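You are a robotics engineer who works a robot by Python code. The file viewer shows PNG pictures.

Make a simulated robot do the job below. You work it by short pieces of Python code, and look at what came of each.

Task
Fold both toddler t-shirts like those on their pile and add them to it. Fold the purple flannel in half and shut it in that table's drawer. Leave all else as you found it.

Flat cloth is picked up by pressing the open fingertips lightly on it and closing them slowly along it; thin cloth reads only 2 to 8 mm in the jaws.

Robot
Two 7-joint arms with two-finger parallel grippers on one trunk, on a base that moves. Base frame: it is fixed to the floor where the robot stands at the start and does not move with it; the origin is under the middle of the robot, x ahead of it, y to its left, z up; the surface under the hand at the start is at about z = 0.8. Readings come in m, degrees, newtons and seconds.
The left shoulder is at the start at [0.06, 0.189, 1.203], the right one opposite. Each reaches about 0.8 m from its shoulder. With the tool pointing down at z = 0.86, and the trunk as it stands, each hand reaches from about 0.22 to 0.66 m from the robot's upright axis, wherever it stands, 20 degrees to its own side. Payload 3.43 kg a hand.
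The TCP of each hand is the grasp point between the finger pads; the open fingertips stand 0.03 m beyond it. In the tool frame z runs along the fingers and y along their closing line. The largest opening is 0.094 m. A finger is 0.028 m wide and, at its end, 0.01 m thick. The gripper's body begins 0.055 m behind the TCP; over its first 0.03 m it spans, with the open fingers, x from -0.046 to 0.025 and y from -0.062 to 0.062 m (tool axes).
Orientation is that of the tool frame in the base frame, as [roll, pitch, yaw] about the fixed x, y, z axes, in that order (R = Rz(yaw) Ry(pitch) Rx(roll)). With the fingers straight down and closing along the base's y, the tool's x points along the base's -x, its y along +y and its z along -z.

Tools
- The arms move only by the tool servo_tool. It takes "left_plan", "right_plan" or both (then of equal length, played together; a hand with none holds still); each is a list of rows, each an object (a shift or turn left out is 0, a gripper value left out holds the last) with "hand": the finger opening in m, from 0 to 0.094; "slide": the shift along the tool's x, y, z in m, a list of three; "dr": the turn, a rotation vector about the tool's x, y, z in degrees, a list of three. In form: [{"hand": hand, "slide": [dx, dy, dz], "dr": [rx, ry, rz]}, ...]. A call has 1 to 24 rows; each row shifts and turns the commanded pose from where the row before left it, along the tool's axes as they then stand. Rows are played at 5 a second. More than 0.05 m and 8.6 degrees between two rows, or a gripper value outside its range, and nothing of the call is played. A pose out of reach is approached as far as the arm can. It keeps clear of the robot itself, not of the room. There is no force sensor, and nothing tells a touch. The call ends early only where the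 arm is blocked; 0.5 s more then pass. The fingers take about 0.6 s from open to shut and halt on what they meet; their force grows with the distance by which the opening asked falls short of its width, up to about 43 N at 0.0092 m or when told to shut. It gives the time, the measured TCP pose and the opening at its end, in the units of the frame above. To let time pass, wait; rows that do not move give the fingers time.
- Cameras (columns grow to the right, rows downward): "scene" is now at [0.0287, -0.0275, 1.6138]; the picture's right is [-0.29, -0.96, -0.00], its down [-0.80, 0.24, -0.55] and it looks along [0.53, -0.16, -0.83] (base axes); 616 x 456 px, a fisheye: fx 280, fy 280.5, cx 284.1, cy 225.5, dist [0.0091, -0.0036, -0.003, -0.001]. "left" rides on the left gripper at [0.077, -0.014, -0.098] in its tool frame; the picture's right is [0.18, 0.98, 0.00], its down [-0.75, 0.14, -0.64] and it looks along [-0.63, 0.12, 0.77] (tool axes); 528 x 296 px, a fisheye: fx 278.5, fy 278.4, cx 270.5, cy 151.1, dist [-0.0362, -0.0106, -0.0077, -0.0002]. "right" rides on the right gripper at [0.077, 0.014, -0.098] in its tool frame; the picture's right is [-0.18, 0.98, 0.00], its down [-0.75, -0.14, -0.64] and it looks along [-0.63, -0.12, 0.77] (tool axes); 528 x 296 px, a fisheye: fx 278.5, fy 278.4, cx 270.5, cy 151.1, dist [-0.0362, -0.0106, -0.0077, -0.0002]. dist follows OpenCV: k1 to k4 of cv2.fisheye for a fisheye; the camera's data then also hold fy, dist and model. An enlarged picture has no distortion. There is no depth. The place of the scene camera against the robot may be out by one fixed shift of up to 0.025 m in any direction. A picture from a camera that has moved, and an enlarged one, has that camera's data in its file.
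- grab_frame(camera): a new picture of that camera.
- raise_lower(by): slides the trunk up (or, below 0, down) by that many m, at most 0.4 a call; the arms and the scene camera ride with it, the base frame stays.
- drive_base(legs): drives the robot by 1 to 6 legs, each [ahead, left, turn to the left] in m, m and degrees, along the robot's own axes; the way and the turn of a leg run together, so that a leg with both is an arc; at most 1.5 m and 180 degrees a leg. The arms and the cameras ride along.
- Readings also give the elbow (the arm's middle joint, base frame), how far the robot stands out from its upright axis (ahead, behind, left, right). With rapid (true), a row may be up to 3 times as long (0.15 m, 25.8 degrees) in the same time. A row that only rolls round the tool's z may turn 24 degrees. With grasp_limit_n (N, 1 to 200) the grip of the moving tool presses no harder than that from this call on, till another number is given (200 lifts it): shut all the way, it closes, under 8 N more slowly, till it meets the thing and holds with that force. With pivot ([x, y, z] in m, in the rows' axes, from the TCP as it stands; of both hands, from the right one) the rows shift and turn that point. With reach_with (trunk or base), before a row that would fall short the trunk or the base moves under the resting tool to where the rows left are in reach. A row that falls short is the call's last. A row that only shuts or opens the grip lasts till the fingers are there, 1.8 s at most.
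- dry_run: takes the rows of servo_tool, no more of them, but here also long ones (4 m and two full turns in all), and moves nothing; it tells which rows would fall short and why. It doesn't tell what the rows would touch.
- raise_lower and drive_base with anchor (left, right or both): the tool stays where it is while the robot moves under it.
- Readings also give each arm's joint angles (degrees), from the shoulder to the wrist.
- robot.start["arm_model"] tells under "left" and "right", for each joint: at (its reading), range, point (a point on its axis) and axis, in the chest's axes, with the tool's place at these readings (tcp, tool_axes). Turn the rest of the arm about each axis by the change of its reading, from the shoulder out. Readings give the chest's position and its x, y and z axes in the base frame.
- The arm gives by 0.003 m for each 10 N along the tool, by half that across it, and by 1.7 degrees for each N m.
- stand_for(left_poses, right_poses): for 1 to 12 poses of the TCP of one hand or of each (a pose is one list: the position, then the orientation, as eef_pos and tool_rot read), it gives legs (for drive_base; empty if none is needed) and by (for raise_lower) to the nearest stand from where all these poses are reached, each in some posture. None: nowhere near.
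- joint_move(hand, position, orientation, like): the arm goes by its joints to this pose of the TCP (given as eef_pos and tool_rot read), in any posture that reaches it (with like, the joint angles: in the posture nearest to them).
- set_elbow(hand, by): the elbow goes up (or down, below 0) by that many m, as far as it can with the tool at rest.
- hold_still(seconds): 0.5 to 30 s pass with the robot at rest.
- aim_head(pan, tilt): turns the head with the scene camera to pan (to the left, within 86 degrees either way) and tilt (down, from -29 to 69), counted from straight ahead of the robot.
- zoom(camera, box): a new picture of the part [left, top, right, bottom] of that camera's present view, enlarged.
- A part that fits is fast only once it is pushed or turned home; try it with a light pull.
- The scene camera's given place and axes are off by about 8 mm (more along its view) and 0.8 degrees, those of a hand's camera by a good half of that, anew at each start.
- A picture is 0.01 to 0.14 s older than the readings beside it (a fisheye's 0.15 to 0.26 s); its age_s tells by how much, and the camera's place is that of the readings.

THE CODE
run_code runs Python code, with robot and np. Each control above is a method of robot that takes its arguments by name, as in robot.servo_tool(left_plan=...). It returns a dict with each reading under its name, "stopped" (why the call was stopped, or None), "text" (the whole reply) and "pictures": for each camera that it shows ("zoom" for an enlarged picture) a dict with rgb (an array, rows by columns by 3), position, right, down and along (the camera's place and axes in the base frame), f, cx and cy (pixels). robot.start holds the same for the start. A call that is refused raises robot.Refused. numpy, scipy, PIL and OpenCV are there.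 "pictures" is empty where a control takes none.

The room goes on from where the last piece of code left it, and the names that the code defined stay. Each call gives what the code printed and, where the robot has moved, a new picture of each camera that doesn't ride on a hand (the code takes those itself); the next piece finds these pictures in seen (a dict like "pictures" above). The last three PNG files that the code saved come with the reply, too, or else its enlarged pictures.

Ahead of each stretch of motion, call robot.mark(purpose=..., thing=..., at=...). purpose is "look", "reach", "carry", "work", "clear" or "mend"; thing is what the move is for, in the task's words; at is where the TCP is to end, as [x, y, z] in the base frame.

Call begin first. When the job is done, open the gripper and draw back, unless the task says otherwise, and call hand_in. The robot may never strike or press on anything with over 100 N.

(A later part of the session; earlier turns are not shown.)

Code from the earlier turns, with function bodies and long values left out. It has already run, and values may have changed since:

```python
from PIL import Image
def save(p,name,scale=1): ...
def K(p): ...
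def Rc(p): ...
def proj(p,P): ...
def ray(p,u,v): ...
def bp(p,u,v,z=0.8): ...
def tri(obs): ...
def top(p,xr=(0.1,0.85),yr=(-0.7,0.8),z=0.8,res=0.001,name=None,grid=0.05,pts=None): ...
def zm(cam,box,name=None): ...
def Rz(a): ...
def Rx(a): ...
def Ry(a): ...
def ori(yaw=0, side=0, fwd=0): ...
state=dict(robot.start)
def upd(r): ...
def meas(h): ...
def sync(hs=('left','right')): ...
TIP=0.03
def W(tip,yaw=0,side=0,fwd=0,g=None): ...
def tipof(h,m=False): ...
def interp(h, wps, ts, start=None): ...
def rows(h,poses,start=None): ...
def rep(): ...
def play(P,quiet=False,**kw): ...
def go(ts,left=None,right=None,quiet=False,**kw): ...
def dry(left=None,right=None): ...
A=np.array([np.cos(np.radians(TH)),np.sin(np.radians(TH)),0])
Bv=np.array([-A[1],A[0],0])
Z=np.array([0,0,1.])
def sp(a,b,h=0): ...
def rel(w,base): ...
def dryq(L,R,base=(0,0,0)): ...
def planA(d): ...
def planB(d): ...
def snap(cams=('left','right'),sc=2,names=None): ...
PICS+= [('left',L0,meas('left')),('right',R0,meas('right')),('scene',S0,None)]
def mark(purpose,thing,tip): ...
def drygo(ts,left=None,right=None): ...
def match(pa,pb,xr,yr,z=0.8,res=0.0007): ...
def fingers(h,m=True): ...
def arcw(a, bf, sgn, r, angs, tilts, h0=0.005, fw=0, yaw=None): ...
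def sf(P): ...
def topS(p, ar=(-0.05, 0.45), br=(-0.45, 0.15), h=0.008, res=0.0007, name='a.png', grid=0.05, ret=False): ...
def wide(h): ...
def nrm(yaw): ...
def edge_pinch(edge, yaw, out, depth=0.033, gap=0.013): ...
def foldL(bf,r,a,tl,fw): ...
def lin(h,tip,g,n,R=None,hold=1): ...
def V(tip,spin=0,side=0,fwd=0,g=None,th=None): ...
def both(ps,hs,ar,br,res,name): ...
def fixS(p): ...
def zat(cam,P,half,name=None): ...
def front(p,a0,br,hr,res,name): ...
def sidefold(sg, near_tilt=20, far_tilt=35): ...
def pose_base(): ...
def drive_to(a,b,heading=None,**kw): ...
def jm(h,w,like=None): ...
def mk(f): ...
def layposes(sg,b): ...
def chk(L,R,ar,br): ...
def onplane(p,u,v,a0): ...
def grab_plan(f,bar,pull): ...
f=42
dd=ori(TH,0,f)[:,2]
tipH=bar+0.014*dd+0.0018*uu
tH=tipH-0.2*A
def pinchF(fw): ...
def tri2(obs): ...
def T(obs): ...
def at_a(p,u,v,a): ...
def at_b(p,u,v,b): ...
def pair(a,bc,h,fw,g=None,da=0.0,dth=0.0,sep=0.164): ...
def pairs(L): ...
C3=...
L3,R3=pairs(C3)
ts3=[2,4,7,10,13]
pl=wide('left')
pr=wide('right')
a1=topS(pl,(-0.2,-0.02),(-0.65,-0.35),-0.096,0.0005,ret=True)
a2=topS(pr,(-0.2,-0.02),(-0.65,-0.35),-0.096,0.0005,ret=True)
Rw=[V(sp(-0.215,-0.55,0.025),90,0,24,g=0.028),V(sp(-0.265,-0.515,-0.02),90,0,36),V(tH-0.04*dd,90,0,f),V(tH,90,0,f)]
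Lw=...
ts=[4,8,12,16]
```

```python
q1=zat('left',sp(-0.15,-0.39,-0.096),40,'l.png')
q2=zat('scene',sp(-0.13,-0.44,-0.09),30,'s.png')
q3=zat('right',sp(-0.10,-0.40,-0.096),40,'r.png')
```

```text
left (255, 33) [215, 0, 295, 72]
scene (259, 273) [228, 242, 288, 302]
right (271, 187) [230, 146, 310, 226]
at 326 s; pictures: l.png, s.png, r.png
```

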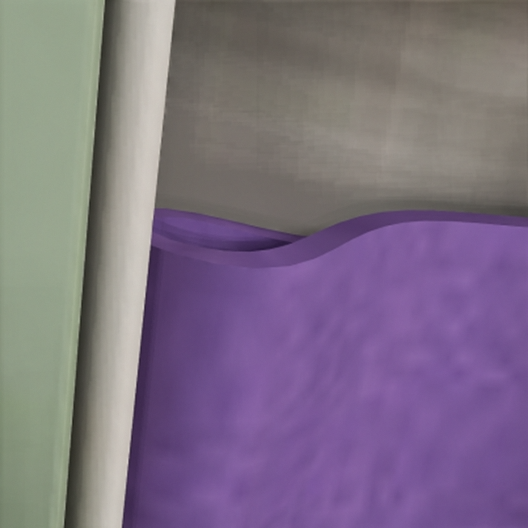

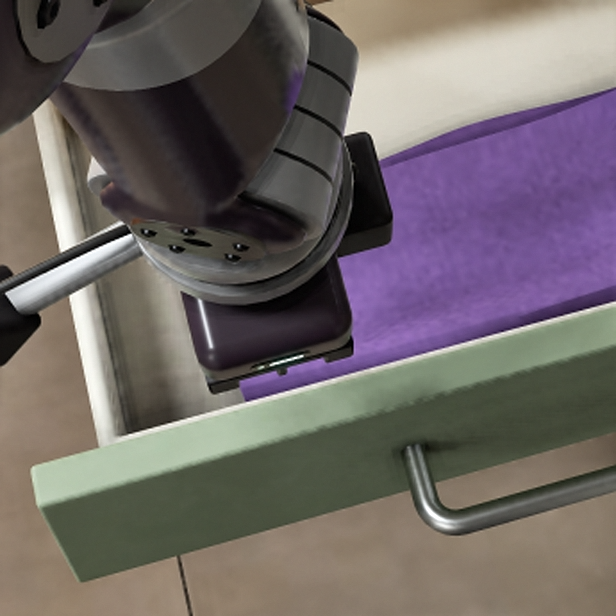

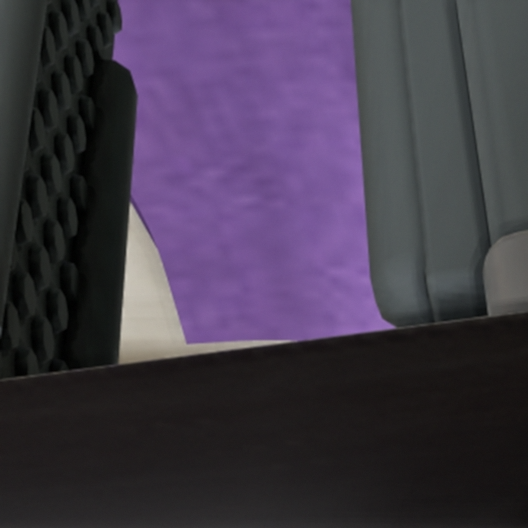

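```python
for uv in [(260,264),(200,257),(160,245),(310,250)]:
    print(uv,T([(q1,*uv),(q2,240,381)]),T([(q1,*uv),(q2,246,400)]))
for uv in [(528,222),(400,215),(310,250),(260,264),(200,257),(160,245),(160,212),(300,238)]:
    print(uv,[sf(bp(q1,*uv,0.8+h)).round(3) for h in (-0.1,-0.085,-0.07)])
q4=zm('scene',[243,270,267,292],'s.png')
```

```text
(260, 264) (array([-0.1572, -0.3838, -0.0775]), array([0.0013, 0.0013])) (array([-0.1569, -0.3859, -0.0919]), array([0.0045, 0.0045]))
(200, 257) (array([-0.165 , -0.3823, -0.0652]), array([0.0016, 0.0016])) (array([-0.1647, -0.3845, -0.0802]), array([0.0015, 0.0015]))
(160, 245) (array([-0.1696, -0.3811, -0.058 ]), array([0.0035, 0.0035])) (array([-0.1693, -0.3833, -0.0734]), array([0.0007, 0.0007]))
(310, 250) (array([-0.1488, -0.3846, -0.0931]), array([0.0031, 0.0031])) (array([-0.1483, -0.3866, -0.1075]), array([0.0066, 0.0066]))
(528, 222) [array([-0.113, -0.381, -0.1  ]), array([-0.119, -0.377, -0.085]), array([-0.124, -0.373, -0.07 ])]
(400, 215) [array([-0.132, -0.382, -0.1  ]), array([-0.137, -0.378, -0.085]), array([-0.141, -0.375, -0.07 ])]
(310, 250) [array([-0.144, -0.388, -0.1  ]), array([-0.148, -0.384, -0.085]), array([-0.152, -0.38 , -0.07 ])]
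(260, 264) [array([-0.151, -0.391, -0.1  ]), array([-0.154, -0.387, -0.085]), array([-0.158, -0.382, -0.07 ])]
(200, 257) [array([-0.16 , -0.391, -0.1  ]), array([-0.163, -0.387, -0.085]), array([-0.165, -0.383, -0.07 ])]
(160, 245) [array([-0.166, -0.39 , -0.1  ]), array([-0.168, -0.386, -0.085]), array([-0.17 , -0.382, -0.07 ])]
(160, 212) [array([-0.166, -0.386, -0.1  ]), array([-0.168, -0.382, -0.085]), array([-0.171, -0.378, -0.07 ])]
(300, 238) [array([-0.146, -0.387, -0.1  ]), array([-0.15 , -0.383, -0.085]), array([-0.153, -0.379, -0.07 ])]
at 326 s; pictures: s.png
```

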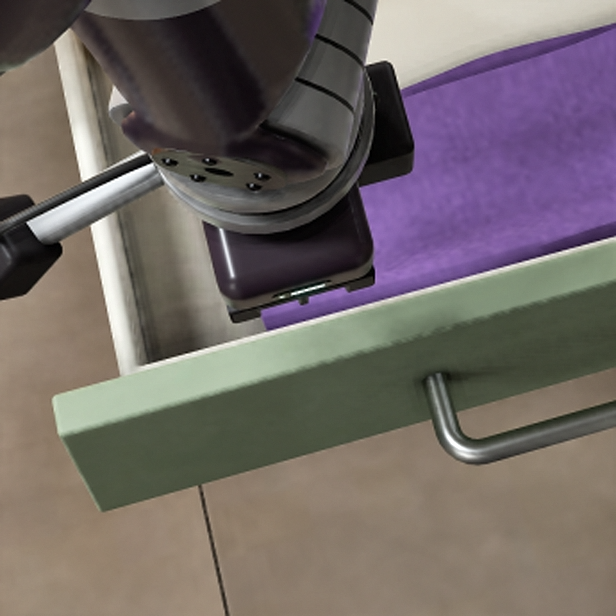

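```python
def ax(fw): return A*np.sin(np.radians(fw))-Z*np.cos(np.radians(fw))
barS=tipH-0.014*dd; print(sf(barS))
def HB(op,fw,back=0.0,g=None,side=0,db=0.0):
    w=V(barS,90,side,fw,g=g); return (barS-op*A+db*Bv+(0.014-back)*w[1][:,2],w[1],g)
for f0 in (12,18,24,30):
  for side in (0,):
    Rw=[V(sp(-0.21,-0.56,0.01),90,side,(13+f0)/2,g=0.028),HB(0.2,f0,0.07,side=side,db=-0.012),HB(0.2,f0,0.0,side=side,db=-0.01),HB(0.1,(f0+42)/2+4,db=-0.01,side=side),HB(0.0,42,db=-0.01,side=side)]
    print(f0,side,end=' '); drygo([3,7,11,17,23],None,Rw)
```

```text
[-0.0347 -0.502  -0.0868]
12 0 every row is in reach
18 0 every row is in reach
24 0 every row is in reach
30 0 every row is in reach
at 326 s; pictures: scene
```

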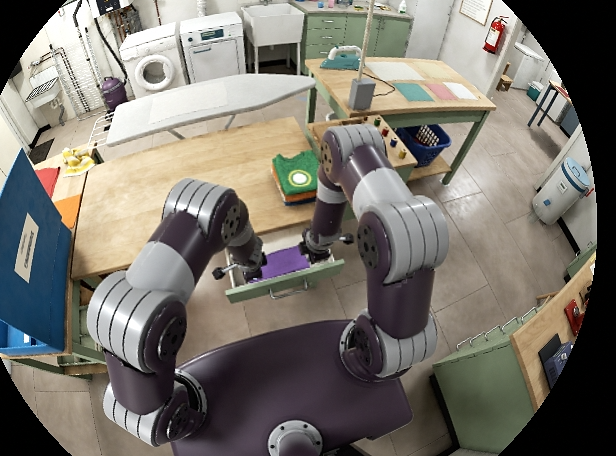

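```python
Lw=[V(sp(-0.13,-0.405,-0.035),-90,0,8,g=0.012),V(sp(-0.119,-0.405,-0.078),-90,0,4),V(sp(-0.118,-0.405,-0.0915),-90,0,3)]
Rw=[V(sp(-0.18,-0.588,0.015),90,0,15),V(sp(-0.205,-0.58,0.012),90,0,17,g=0.028),V(sp(-0.225,-0.57,0.005),90,0,19)]
L2=[V(sp(-0.103,-0.405,-0.0915),-90,0,3),V(sp(-0.103,-0.405,-0.075),-90,0,4),V(sp(-0.115,-0.39,0.0),-90,0,9,g=0.03)]
if drygo([3,6,9,13,15,19],Lw+L2,Rw+[Rw[-1]]*3):
    mark('work','purple flannel',Lw[-1][0])
    go([3,6,9],Lw,Rw)
    e=(tipof('left',True)-tipof('left'))[2]; print(e)
    if 0.0005<e<0.005:
        go([4,6,10],L2,None)
    s=snap(['left'],2); zat('scene',sp(-0.08,-0.495,-0.06),70,'s.png')
```

```text
every row is in reach
left tip [ 0.1648 -0.2498  0.7081] err mm [-1.2 -1.3 -0.4] rot err [ 0.  -0.1 -0. ] w 0.0119 q [-29.6, 90.7, -11.0, 84.0, -6.5, 13.6, -54.2]
right tip [ 0.0802 -0.427   0.8035] err mm [ 0.  -1.6 -1.6] rot err [ 0.1 -0.1 -0.2] w 0.0279 q [-0.3, 35.1, 55.5, 106.4, 0.3, -36.2, -89.6]
-0.0003561001097863725
scene (269, 253) [199, 182, 339, 322]
at 329 s; pictures: scene, left.png, s.png
```

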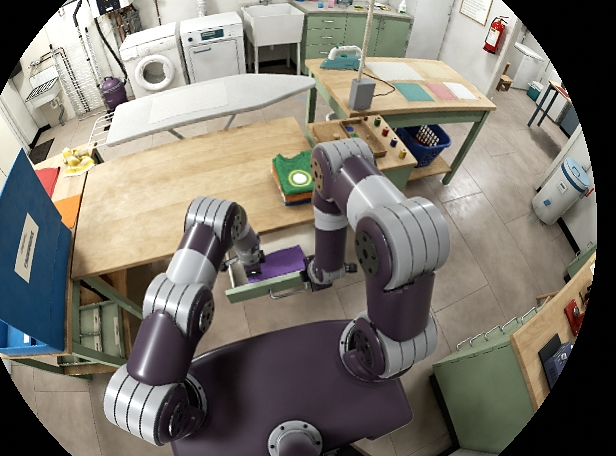

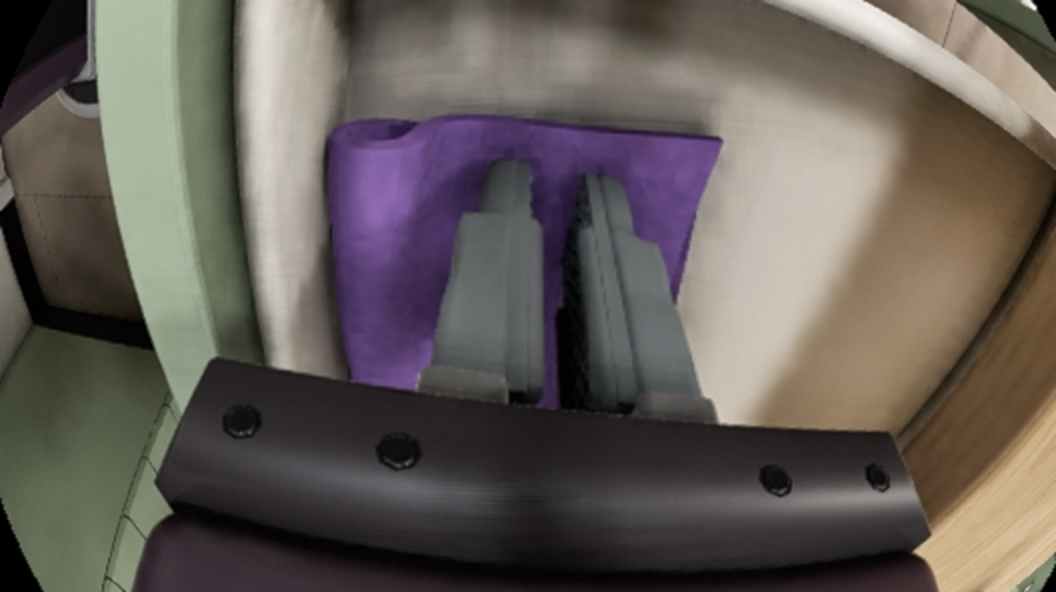

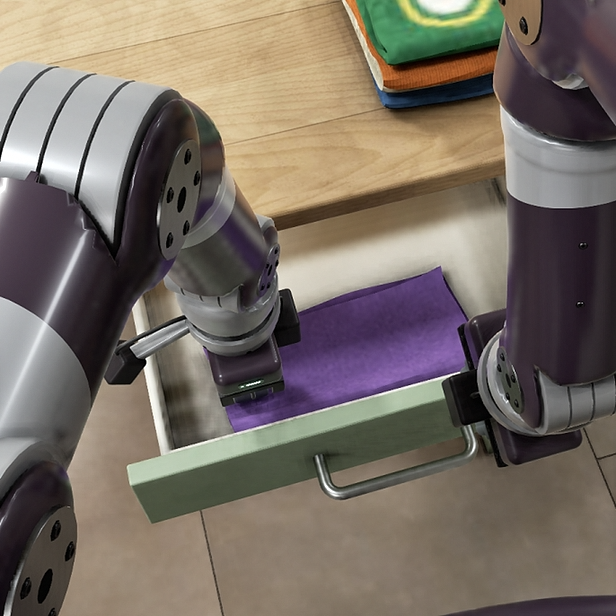

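```python
L2=[V(sp(-0.118,-0.405,-0.095),-90,0,3),V(sp(-0.102,-0.405,-0.0955),-90,0,3),V(sp(-0.102,-0.405,-0.078),-90,0,4),V(sp(-0.11,-0.395,-0.025),-90,0,8,g=0.02)]
mark('work','purple flannel',L2[1][0])
go([2,7,9,13],L2,None)
s=snap(['left'],2); zat('scene',sp(-0.08,-0.495,-0.06),70,'s.png')
pl=wide('left'); topS(pl,(-0.22,-0.0),(-0.66,-0.34),-0.094,0.0005,'a.png')
```

```text
left tip [ 0.1721 -0.2385  0.7744] err mm [-0.5 -0.9 -0.6] rot err [-0.1  0.1  0.1] w 0.0199 q [-29.0, 77.1, -8.3, 97.1, -27.8, 7.9, -33.6]
right tip [ 0.0801 -0.427   0.8037] err mm [-0.1 -1.6 -1.3] rot err [ 0.1  0.  -0.2] w 0.0279 q [-0.3, 35.0, 55.5, 106.4, 0.2, -36.2, -89.6]
scene (269, 253) [199, 182, 339, 322]
at 332 s; pictures: scene, left.png, s.png, a.png
```

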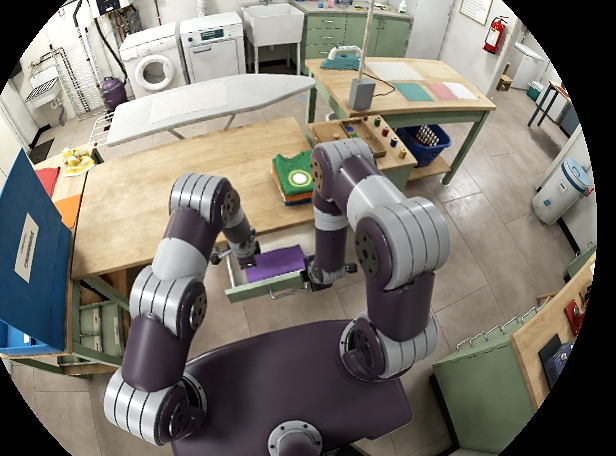

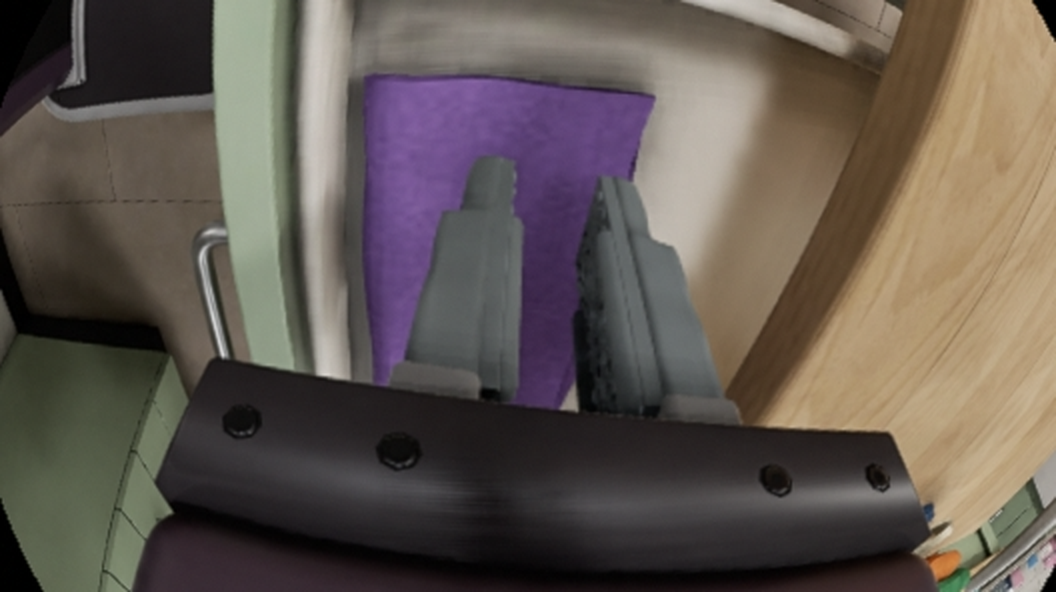

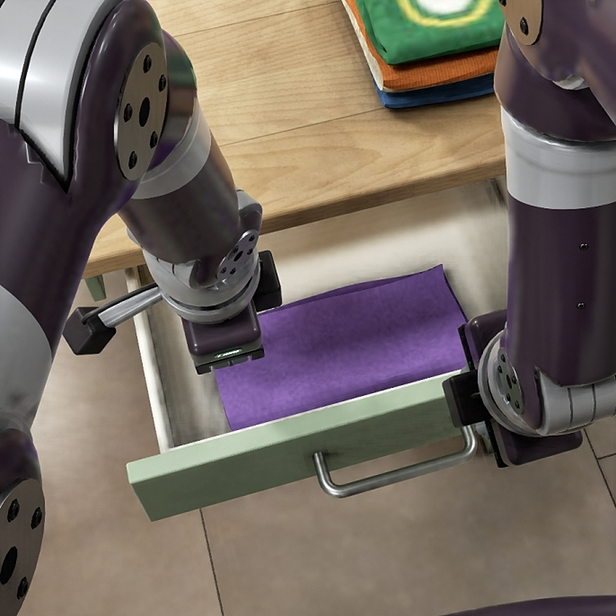

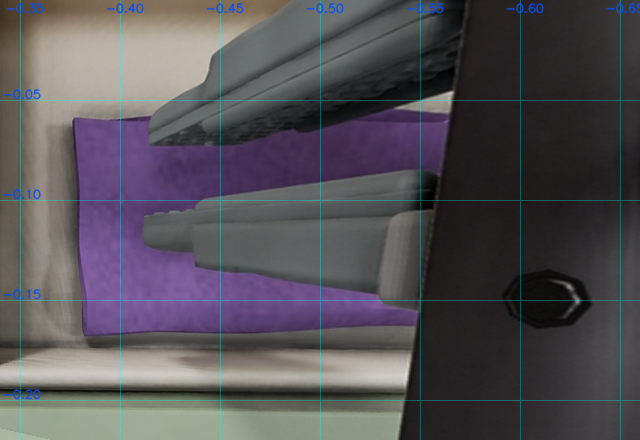

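```python
pr=wide('right')
both([pl,pr],[-0.087,-0.087],(-0.30,-0.16),(-0.62,-0.40),0.0004,'b.png')
print(sf(pl[0]['position']),sf(pr[0]['position']))
f0=24
Lw=[V(sp(-0.115,-0.35,0.04),-90,0,10),V(sp(-0.12,-0.27,0.09),-90,0,10,g=0.04),V(sp(-0.125,-0.21,0.11),-90,0,10,g=0.06)]
Rw=[V(sp(-0.247,-0.54,-0.012),90,0,22),HB(0.199,f0,0.05,db=-0.008),HB(0.199,f0,0.0,db=-0.005)]
print([sf(w[0]) for w in Rw]); print(drygo([4,8,12],Lw,Rw))
```

```text
[-0.1421 -0.3178  0.0998] [-0.2814 -0.6469  0.1208]
[array([-0.247, -0.54 , -0.012]), array([-0.2483, -0.51  , -0.0539]), array([-0.228 , -0.507 , -0.0996])]
every row is in reach
True
at 332 s; pictures: scene, tmp.png, b.png
```

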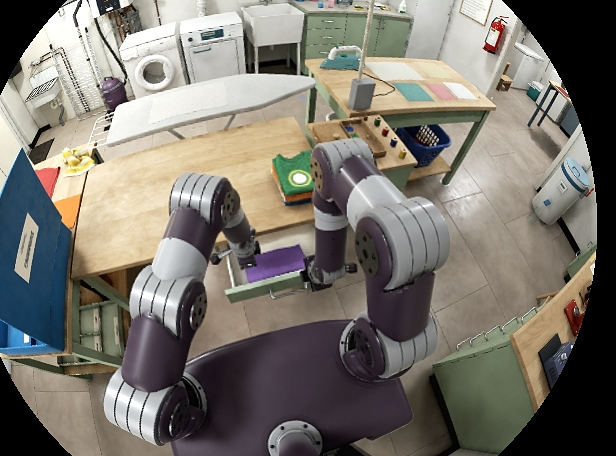

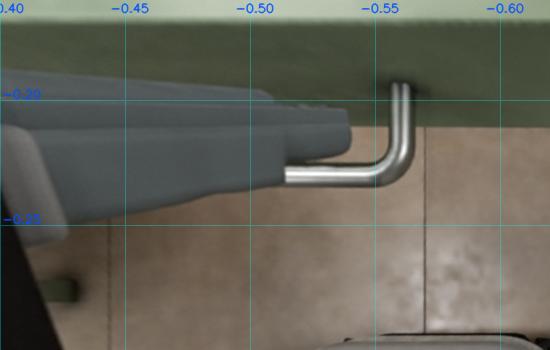

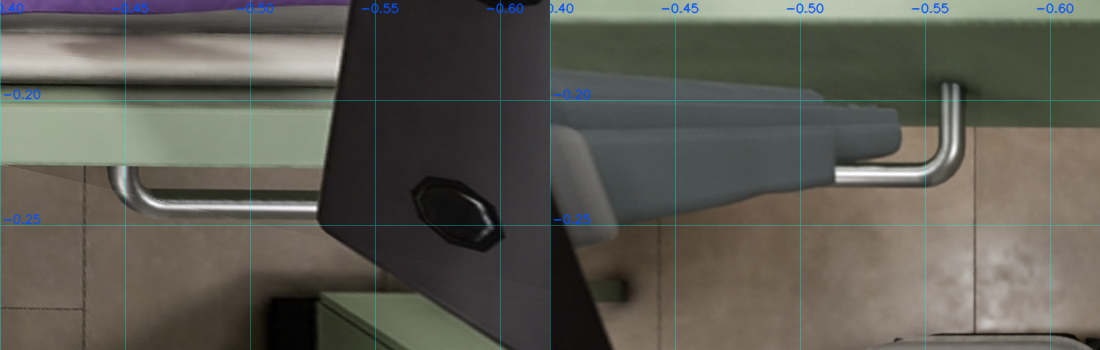

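```python
barN=sp(-0.233,-0.506,-0.082)
def HN(da,fw,back=0.0,g=None,db=0.0):
    w=V(barN,90,0,fw,g=g); return (barN+da*A+db*Bv+(0.015-back)*w[1][:,2],w[1],g)
Rw=[V(sp(-0.247,-0.54,-0.010),90,0,22),HN(0,f0,0.05,db=-0.004),HN(0,f0,0.0)]
Pw=[HN(0.03,f0+4),HN(0.11,37),HN(0.18,42),HN(0.199,42)]
if drygo([4,8,12],Lw,Rw) and drygo([3,6,9,12,16,20,23],None,Rw+Pw):
    mark('reach','drawer handle',Rw[-1][0])
    go([4,8,12],Lw,Rw)
    play({'right':lin('right',Rw[-1][0],0.006,3)})
    s=snap(['right'],2); zat('scene',sp(-0.12,-0.495,-0.06),70,'s.png')
```

```text
every row is in reach
every row is in reach
left tip [ 0.1333 -0.0557  0.9097] err mm [-1.9  0.1 -0.3] rot err [ 0.3 -0.6 -0.4] w 0.0603 q [-3.0, 49.7, -8.2, 127.5, -57.2, 0.8, -30.2]
right tip [ 0.0696 -0.3609  0.705 ] err mm [-0.8  1.4  0.7] rot err [-0.2 -0.  -0.2] w 0.0279 q [-20.0, 57.9, 58.8, 84.5, 11.9, -44.7, -80.0]
left tip [ 0.1334 -0.0561  0.9098] err mm [-1.8 -0.3 -0.2] rot err [ 0.3 -0.6 -0.4] w 0.0603 q [-3.1, 49.7, -8.1, 127.4, -57.2, 0.9, -30.2]
right tip [ 0.0699 -0.3615  0.7032] err mm [-0.5  0.7 -1.1] rot err [-0.  -0.   0.1] w 0.0102 q [-19.7, 58.1, 58.8, 84.4, 11.4, -44.8, -80.0]
scene (273, 263) [202, 192, 342, 332]
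at 336 s; pictures: scene, right.png, s.png
```

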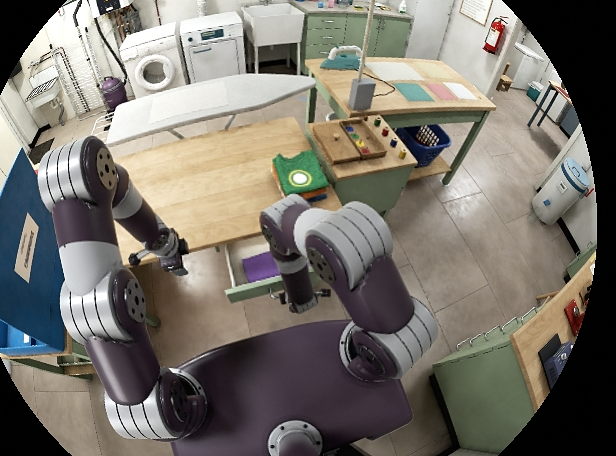

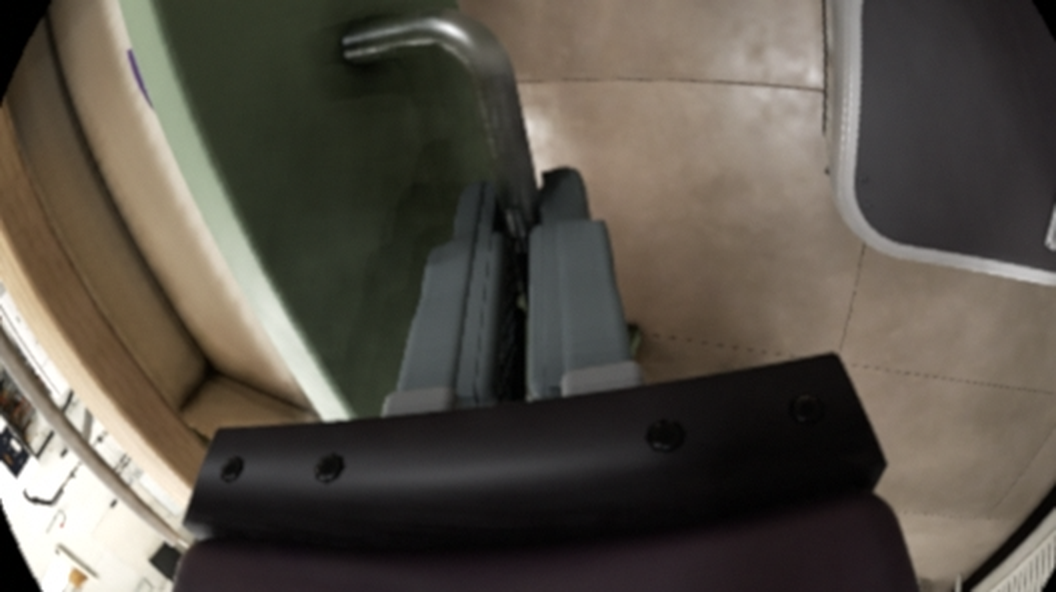

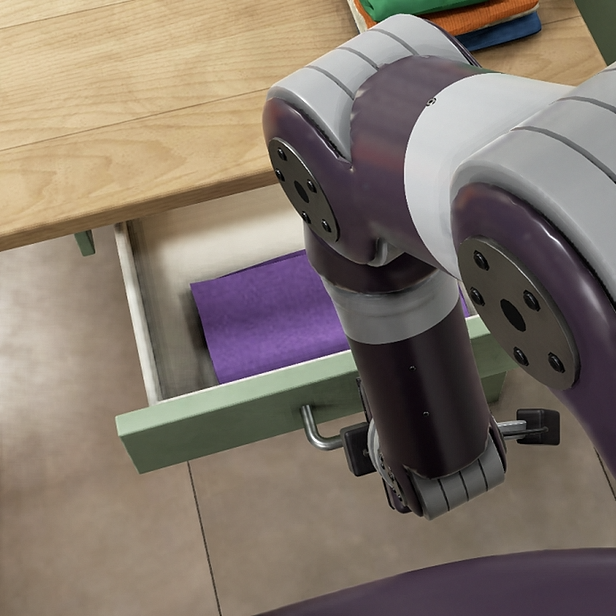

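```python
print('elbow',sf(state['right_elbow']))
tF=tipH+0.002*A-0.004*Bv
Pw=[HN(0.03,f0+4),(tF-0.09*A+0.001*Z,)+HN(0,37)[1:],(tF-0.015*A,)+HN(0,42)[1:],(tF,)+HN(0,42)[1:]]
ts=[4,10,17,22]
if drygo(ts,None,Pw):
    mark('work','drawer',tF)
    go(ts,None,Pw)
    print('elbow',sf(state['right_elbow']), sf(tipof('right',True)), sf(tipof('right')))
    s=snap(['right','left'],2); zat('scene',sp(-0.02,-0.495,-0.06),70,'s.png')
```

```text
elbow [-0.2605 -0.4832  0.3832]
every row is in reach
left tip [ 0.1322 -0.0561  0.9093] err mm [-3.  -0.3 -0.7] rot err [ 0.3 -0.6 -0.4] w 0.0603 q [-3.1, 49.9, -8.2, 127.3, -57.2, 0.9, -30.2]
right tip [ 0.2675 -0.338   0.7048] err mm [-4.8 -1.   2.1] rot err [-0.2  0.3  0.2] w 0.0103 q [-11.3, 72.8, 43.2, 60.7, 12.3, -38.4, -91.3]
elbow [-0.2338 -0.5149  0.3478] [-0.0283 -0.5064 -0.0952] [-0.0233 -0.506  -0.0972]
scene (265, 239) [195, 168, 335, 308]
at 341 s; pictures: scene, right.png, left.png, s.png
```

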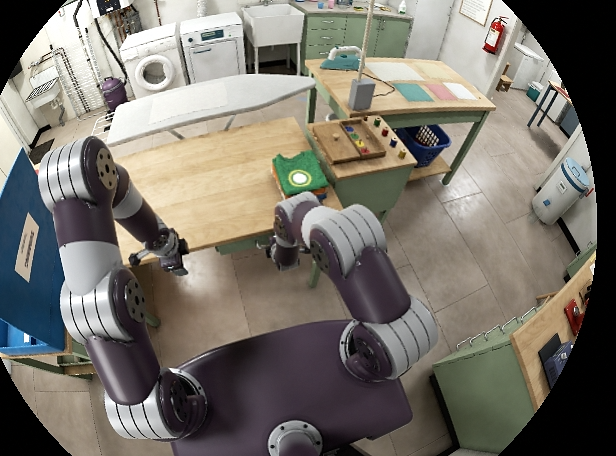

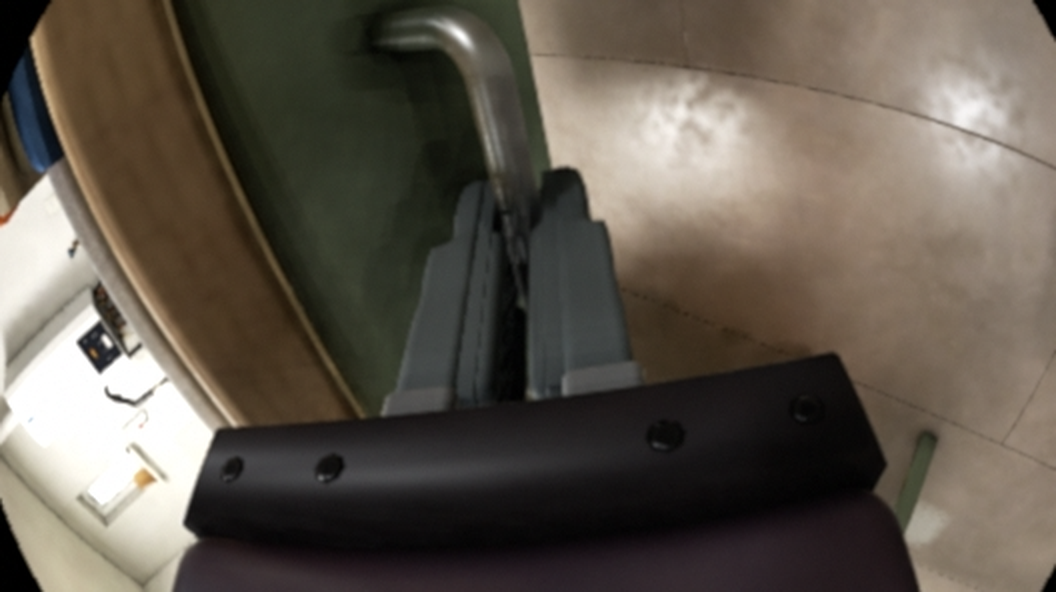

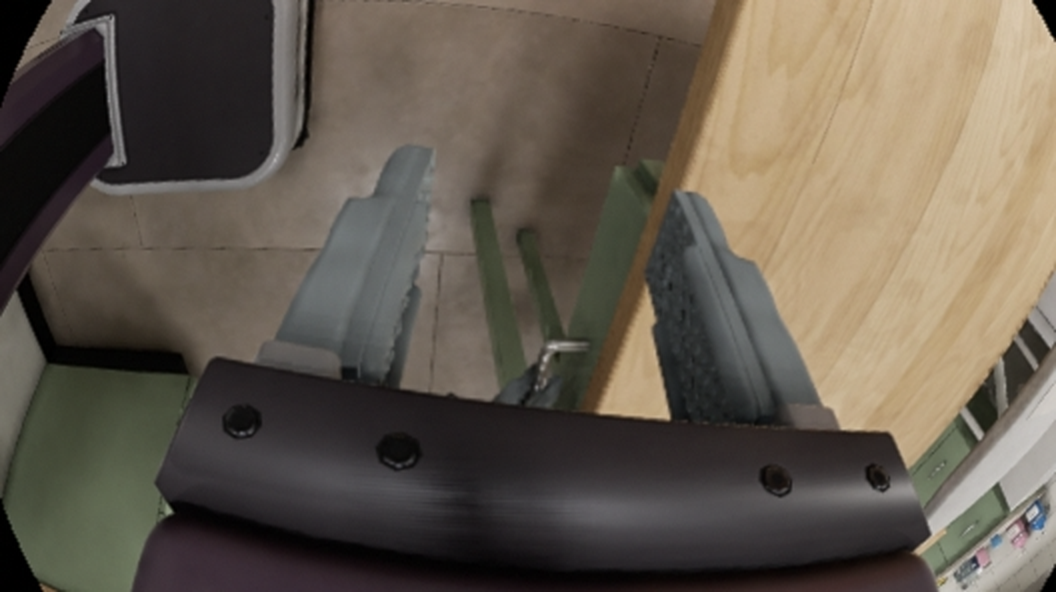

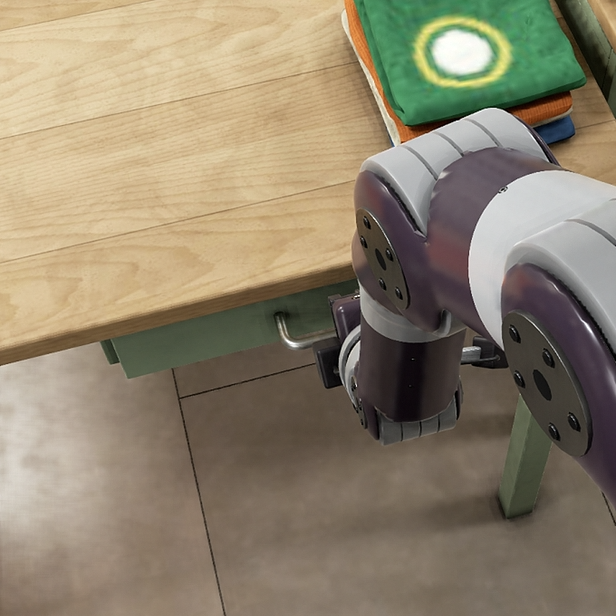

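```python
for i,(c,p,m) in list(enumerate(PICS))[-26:]:
    print(i,c,sf(p['position']).round(3), None if m is None else sf(m[0]+TIP*m[1][:,2]).round(4))
ql=zat('left',sp(-0.0,-0.32,-0.08),35,'l.png')
qs=zat('scene',sp(-0.0,-0.36,-0.09),25,'s.png')
print('panel corner',sf(bp(qs,308,308,0.8-0.13)))
```

```text
111 left [-0.026 -0.199  0.229] [ 0.0014 -0.2751  0.1013]
112 right [-0.029 -0.52   0.218] [ 3.000e-04 -4.435e-01  9.440e-02]
113 left [ 0.179 -0.224  0.149] [ 0.1537 -0.2974  0.0199]
114 right [ 0.14  -0.542  0.146] [ 0.1222 -0.4623  0.0196]
115 left [ 0.169 -0.193  0.245] [ 0.2006 -0.2695  0.1196]
116 right [ 0.085 -0.54   0.24 ] [ 0.1298 -0.4645  0.1204]
117 left [-0.039 -0.217  0.244] [-0.007  -0.2934  0.1194]
118 right [-0.124 -0.564  0.24 ] [-0.0801 -0.4886  0.1188]
119 left [-0.039 -0.216  0.245] [-0.0081 -0.2951  0.1202]
120 right [-0.28  -0.577 -0.011] [-0.1842 -0.5012 -0.098 ]
121 scene [-0.539 -0.409  0.816] None
122 left [ 0.    -0.217  0.193] [ 0.0399 -0.2978  0.0706]
123 right [-0.02  -0.539  0.19 ] [ 0.0298 -0.4653  0.0703]
124 left [ 0.056 -0.22   0.133] [ 0.0796 -0.2995  0.0056]
125 right [ 0.033 -0.537  0.131] [ 0.0663 -0.4592  0.0046]
126 left [-0.114 -0.338  0.152] [-0.0686 -0.4164  0.0299]
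127 right [-0.114 -0.654  0.151] [-0.0686 -0.577   0.0306]
128 left [-0.167 -0.336  0.036] [-0.1411 -0.4151 -0.0898]
129 right [-0.166 -0.654  0.036] [-0.14   -0.5766 -0.0902]
130 left [-0.202 -0.324  0.137] [-0.1616 -0.4013  0.0144]
131 right [-0.205 -0.666  0.136] [-0.1602 -0.59    0.0143]
132 left [-0.14  -0.329  0.037] [-0.1193 -0.4062 -0.0919]
133 left [-0.142 -0.318  0.1  ] [-0.1107 -0.3959 -0.0256]
134 right [-0.292 -0.583  0.016] [-0.2273 -0.5053 -0.0968]
135 right [-0.123 -0.582 -0.008] [-0.0283 -0.5064 -0.0952]
136 left [-0.163 -0.134  0.234] [-0.1278 -0.2099  0.1093]
left (318, 108) [283, 72, 353, 142]
scene (229, 247) [204, 222, 254, 272]
panel corner [ 0.0241 -0.3354 -0.13  ]
at 341 s; pictures: l.png, s.png
```

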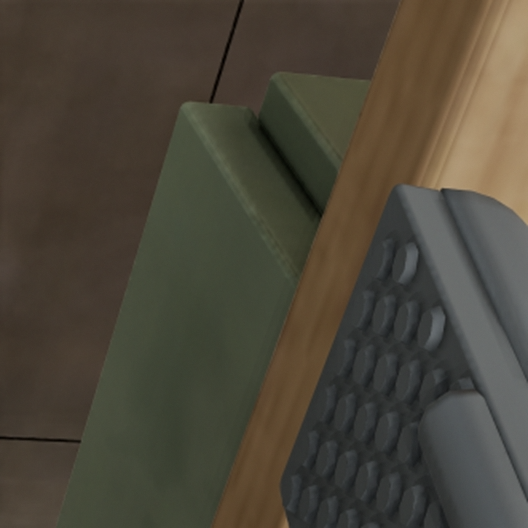

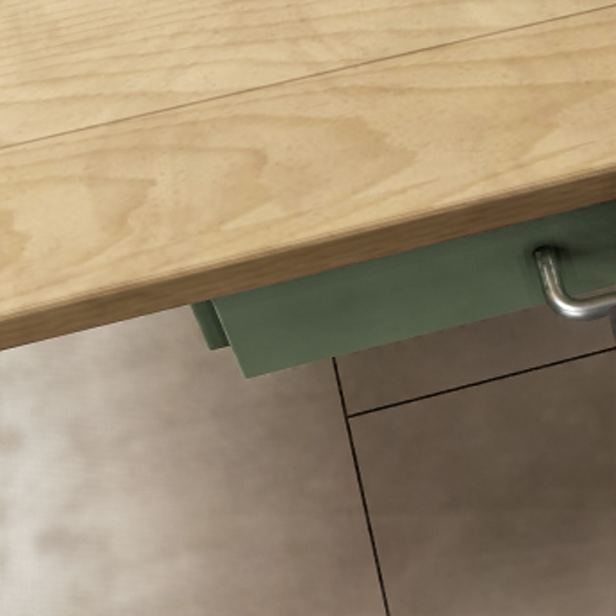

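```python
tR=tipH-0.002*A-0.004*Bv+0.001*Z
Rw=[V(tR,90,0,42,g=0.028),V(tR-0.04*dd,90,0,42),V(sp(-0.115,-0.52,-0.005),90,0,32,g=0.045),V(sp(-0.14,-0.55,0.10),90,0,14,g=0.06)]
ts=[3,6,10,15]
if drygo(ts,None,Rw):
    mark('clear','drawer handle',Rw[-1][0])
    go(ts,None,Rw)
    pr=wide('right')
    both([PICS[118][1],pr],[-0.085,-0.085],(-0.10,0.06),(-0.62,-0.40),0.0004,'b.png')
    print(sf(pr[0]['position']))
    zat('scene',sp(0.05,-0.55,0.0),70,'s.png')
```

```text
every row is in reach
left tip [ 0.1336 -0.0561  0.9095] err mm [-1.5 -0.3 -0.5] rot err [ 0.3 -0.5 -0.4] w 0.0603 q [-3.1, 49.7, -8.1, 127.4, -57.2, 0.9, -30.2]
right tip [ 0.1635 -0.3957  0.8997] err mm [ 1.3 -0.6 -0.3] rot err [ 0.  -0.2  0.1] w 0.0597 q [-3.9, 25.8, 36.4, 107.4, 14.9, -4.0, -101.0]
[-0.1858 -0.6258  0.2205]
scene (274, 211) [204, 140, 344, 280]
at 344 s; pictures: scene, tmp.png, b.png, s.png
```

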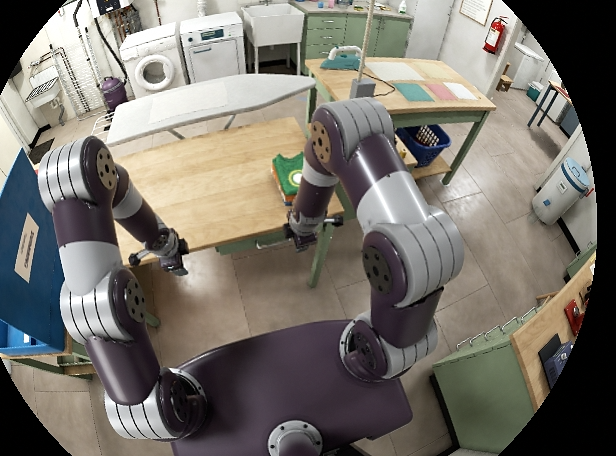

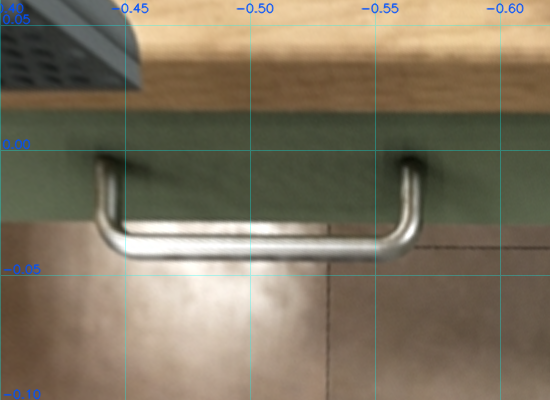

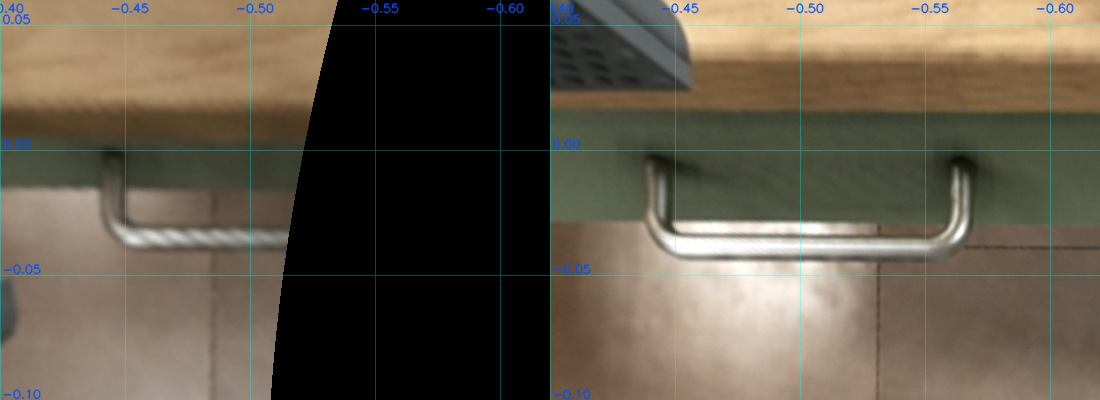

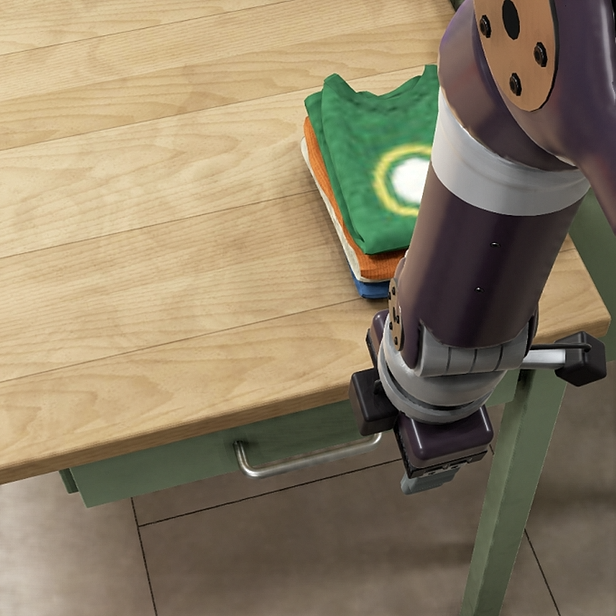

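```python
ql2=zat('left',sp(-0.0,-0.32,-0.08),35,'l2.png')
Image.fromarray(np.hstack([ql['rgb'],ql2['rgb']])).save('cmp.png')
qp=zat('right',sp(0.10,-0.65,0.05),90,'r.png')
s=snap(['scene'],2)
Image.fromarray(np.hstack([ql['rgb'],ql2['rgb']])).save('cmp.png')
```

```text
left (318, 108) [282, 72, 352, 142]
right (52, 25) [0, 0, 141, 115]
at 344 s; pictures: r.png, scene.png, cmp.png
```

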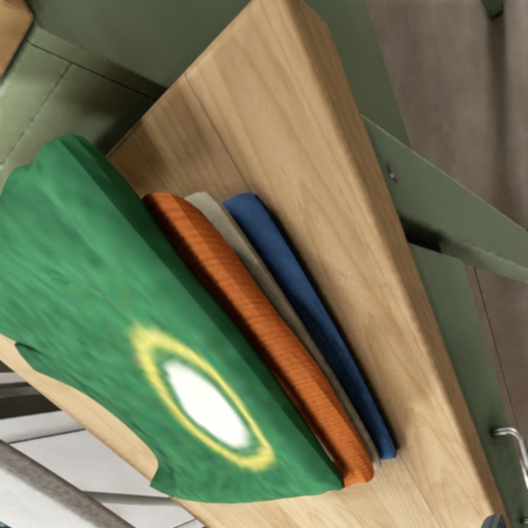

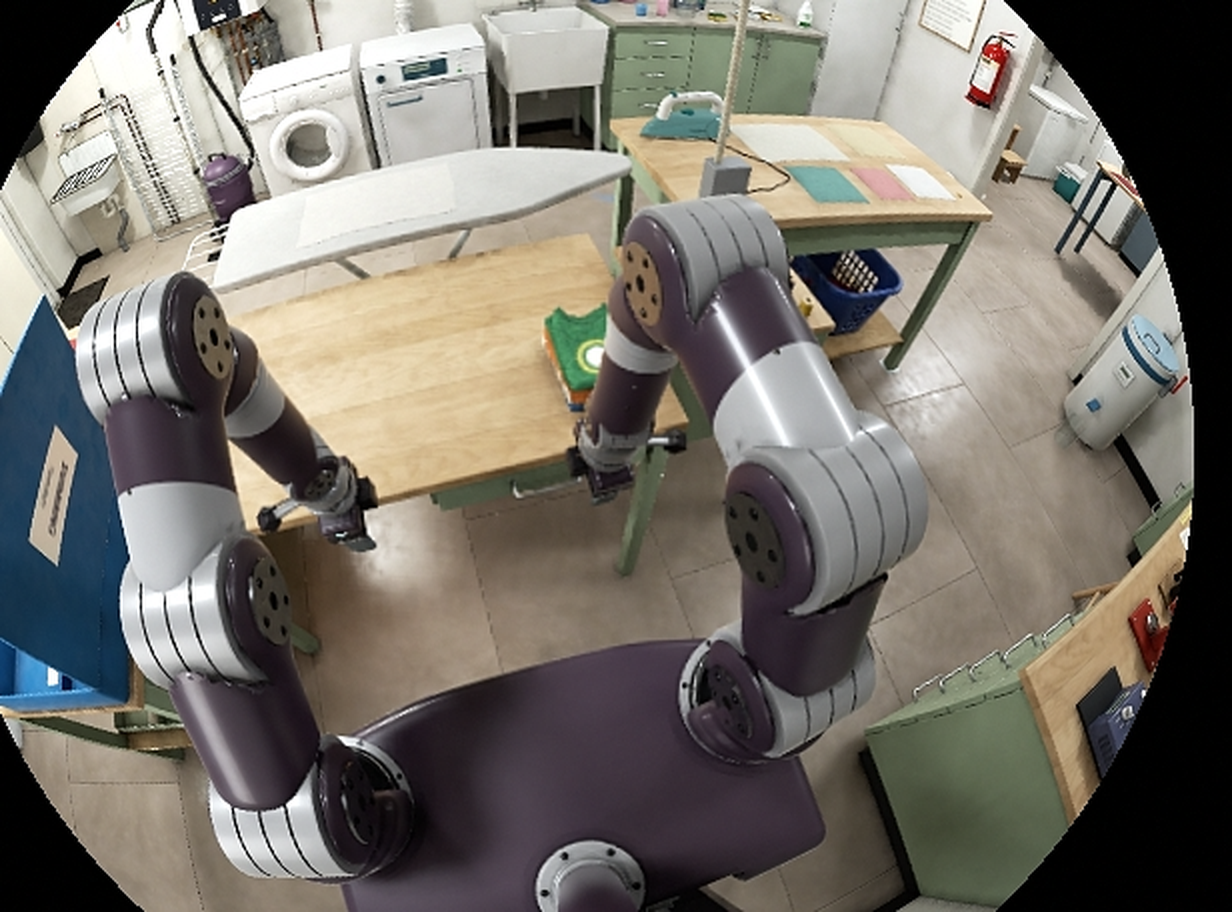

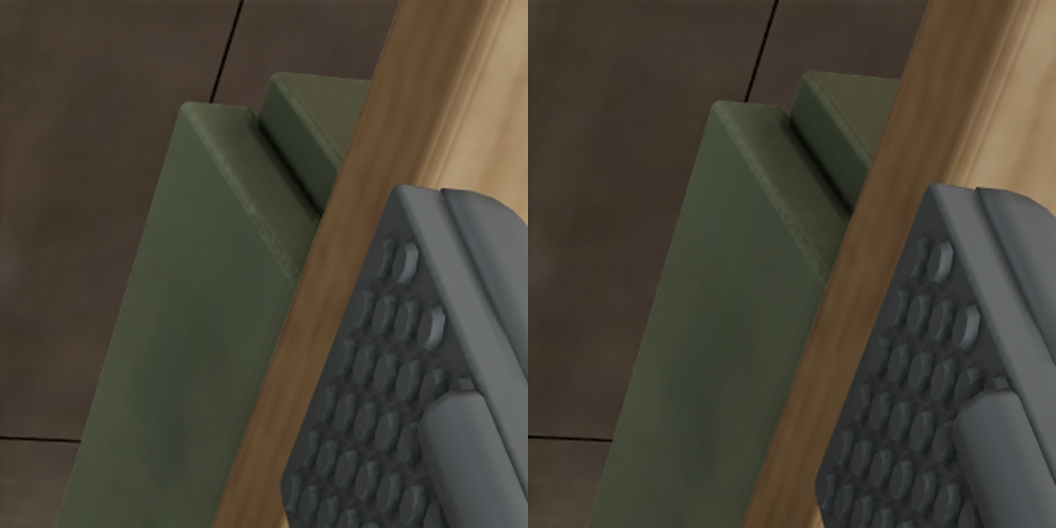

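Request:
hand_in()

```text
Handed in.
```

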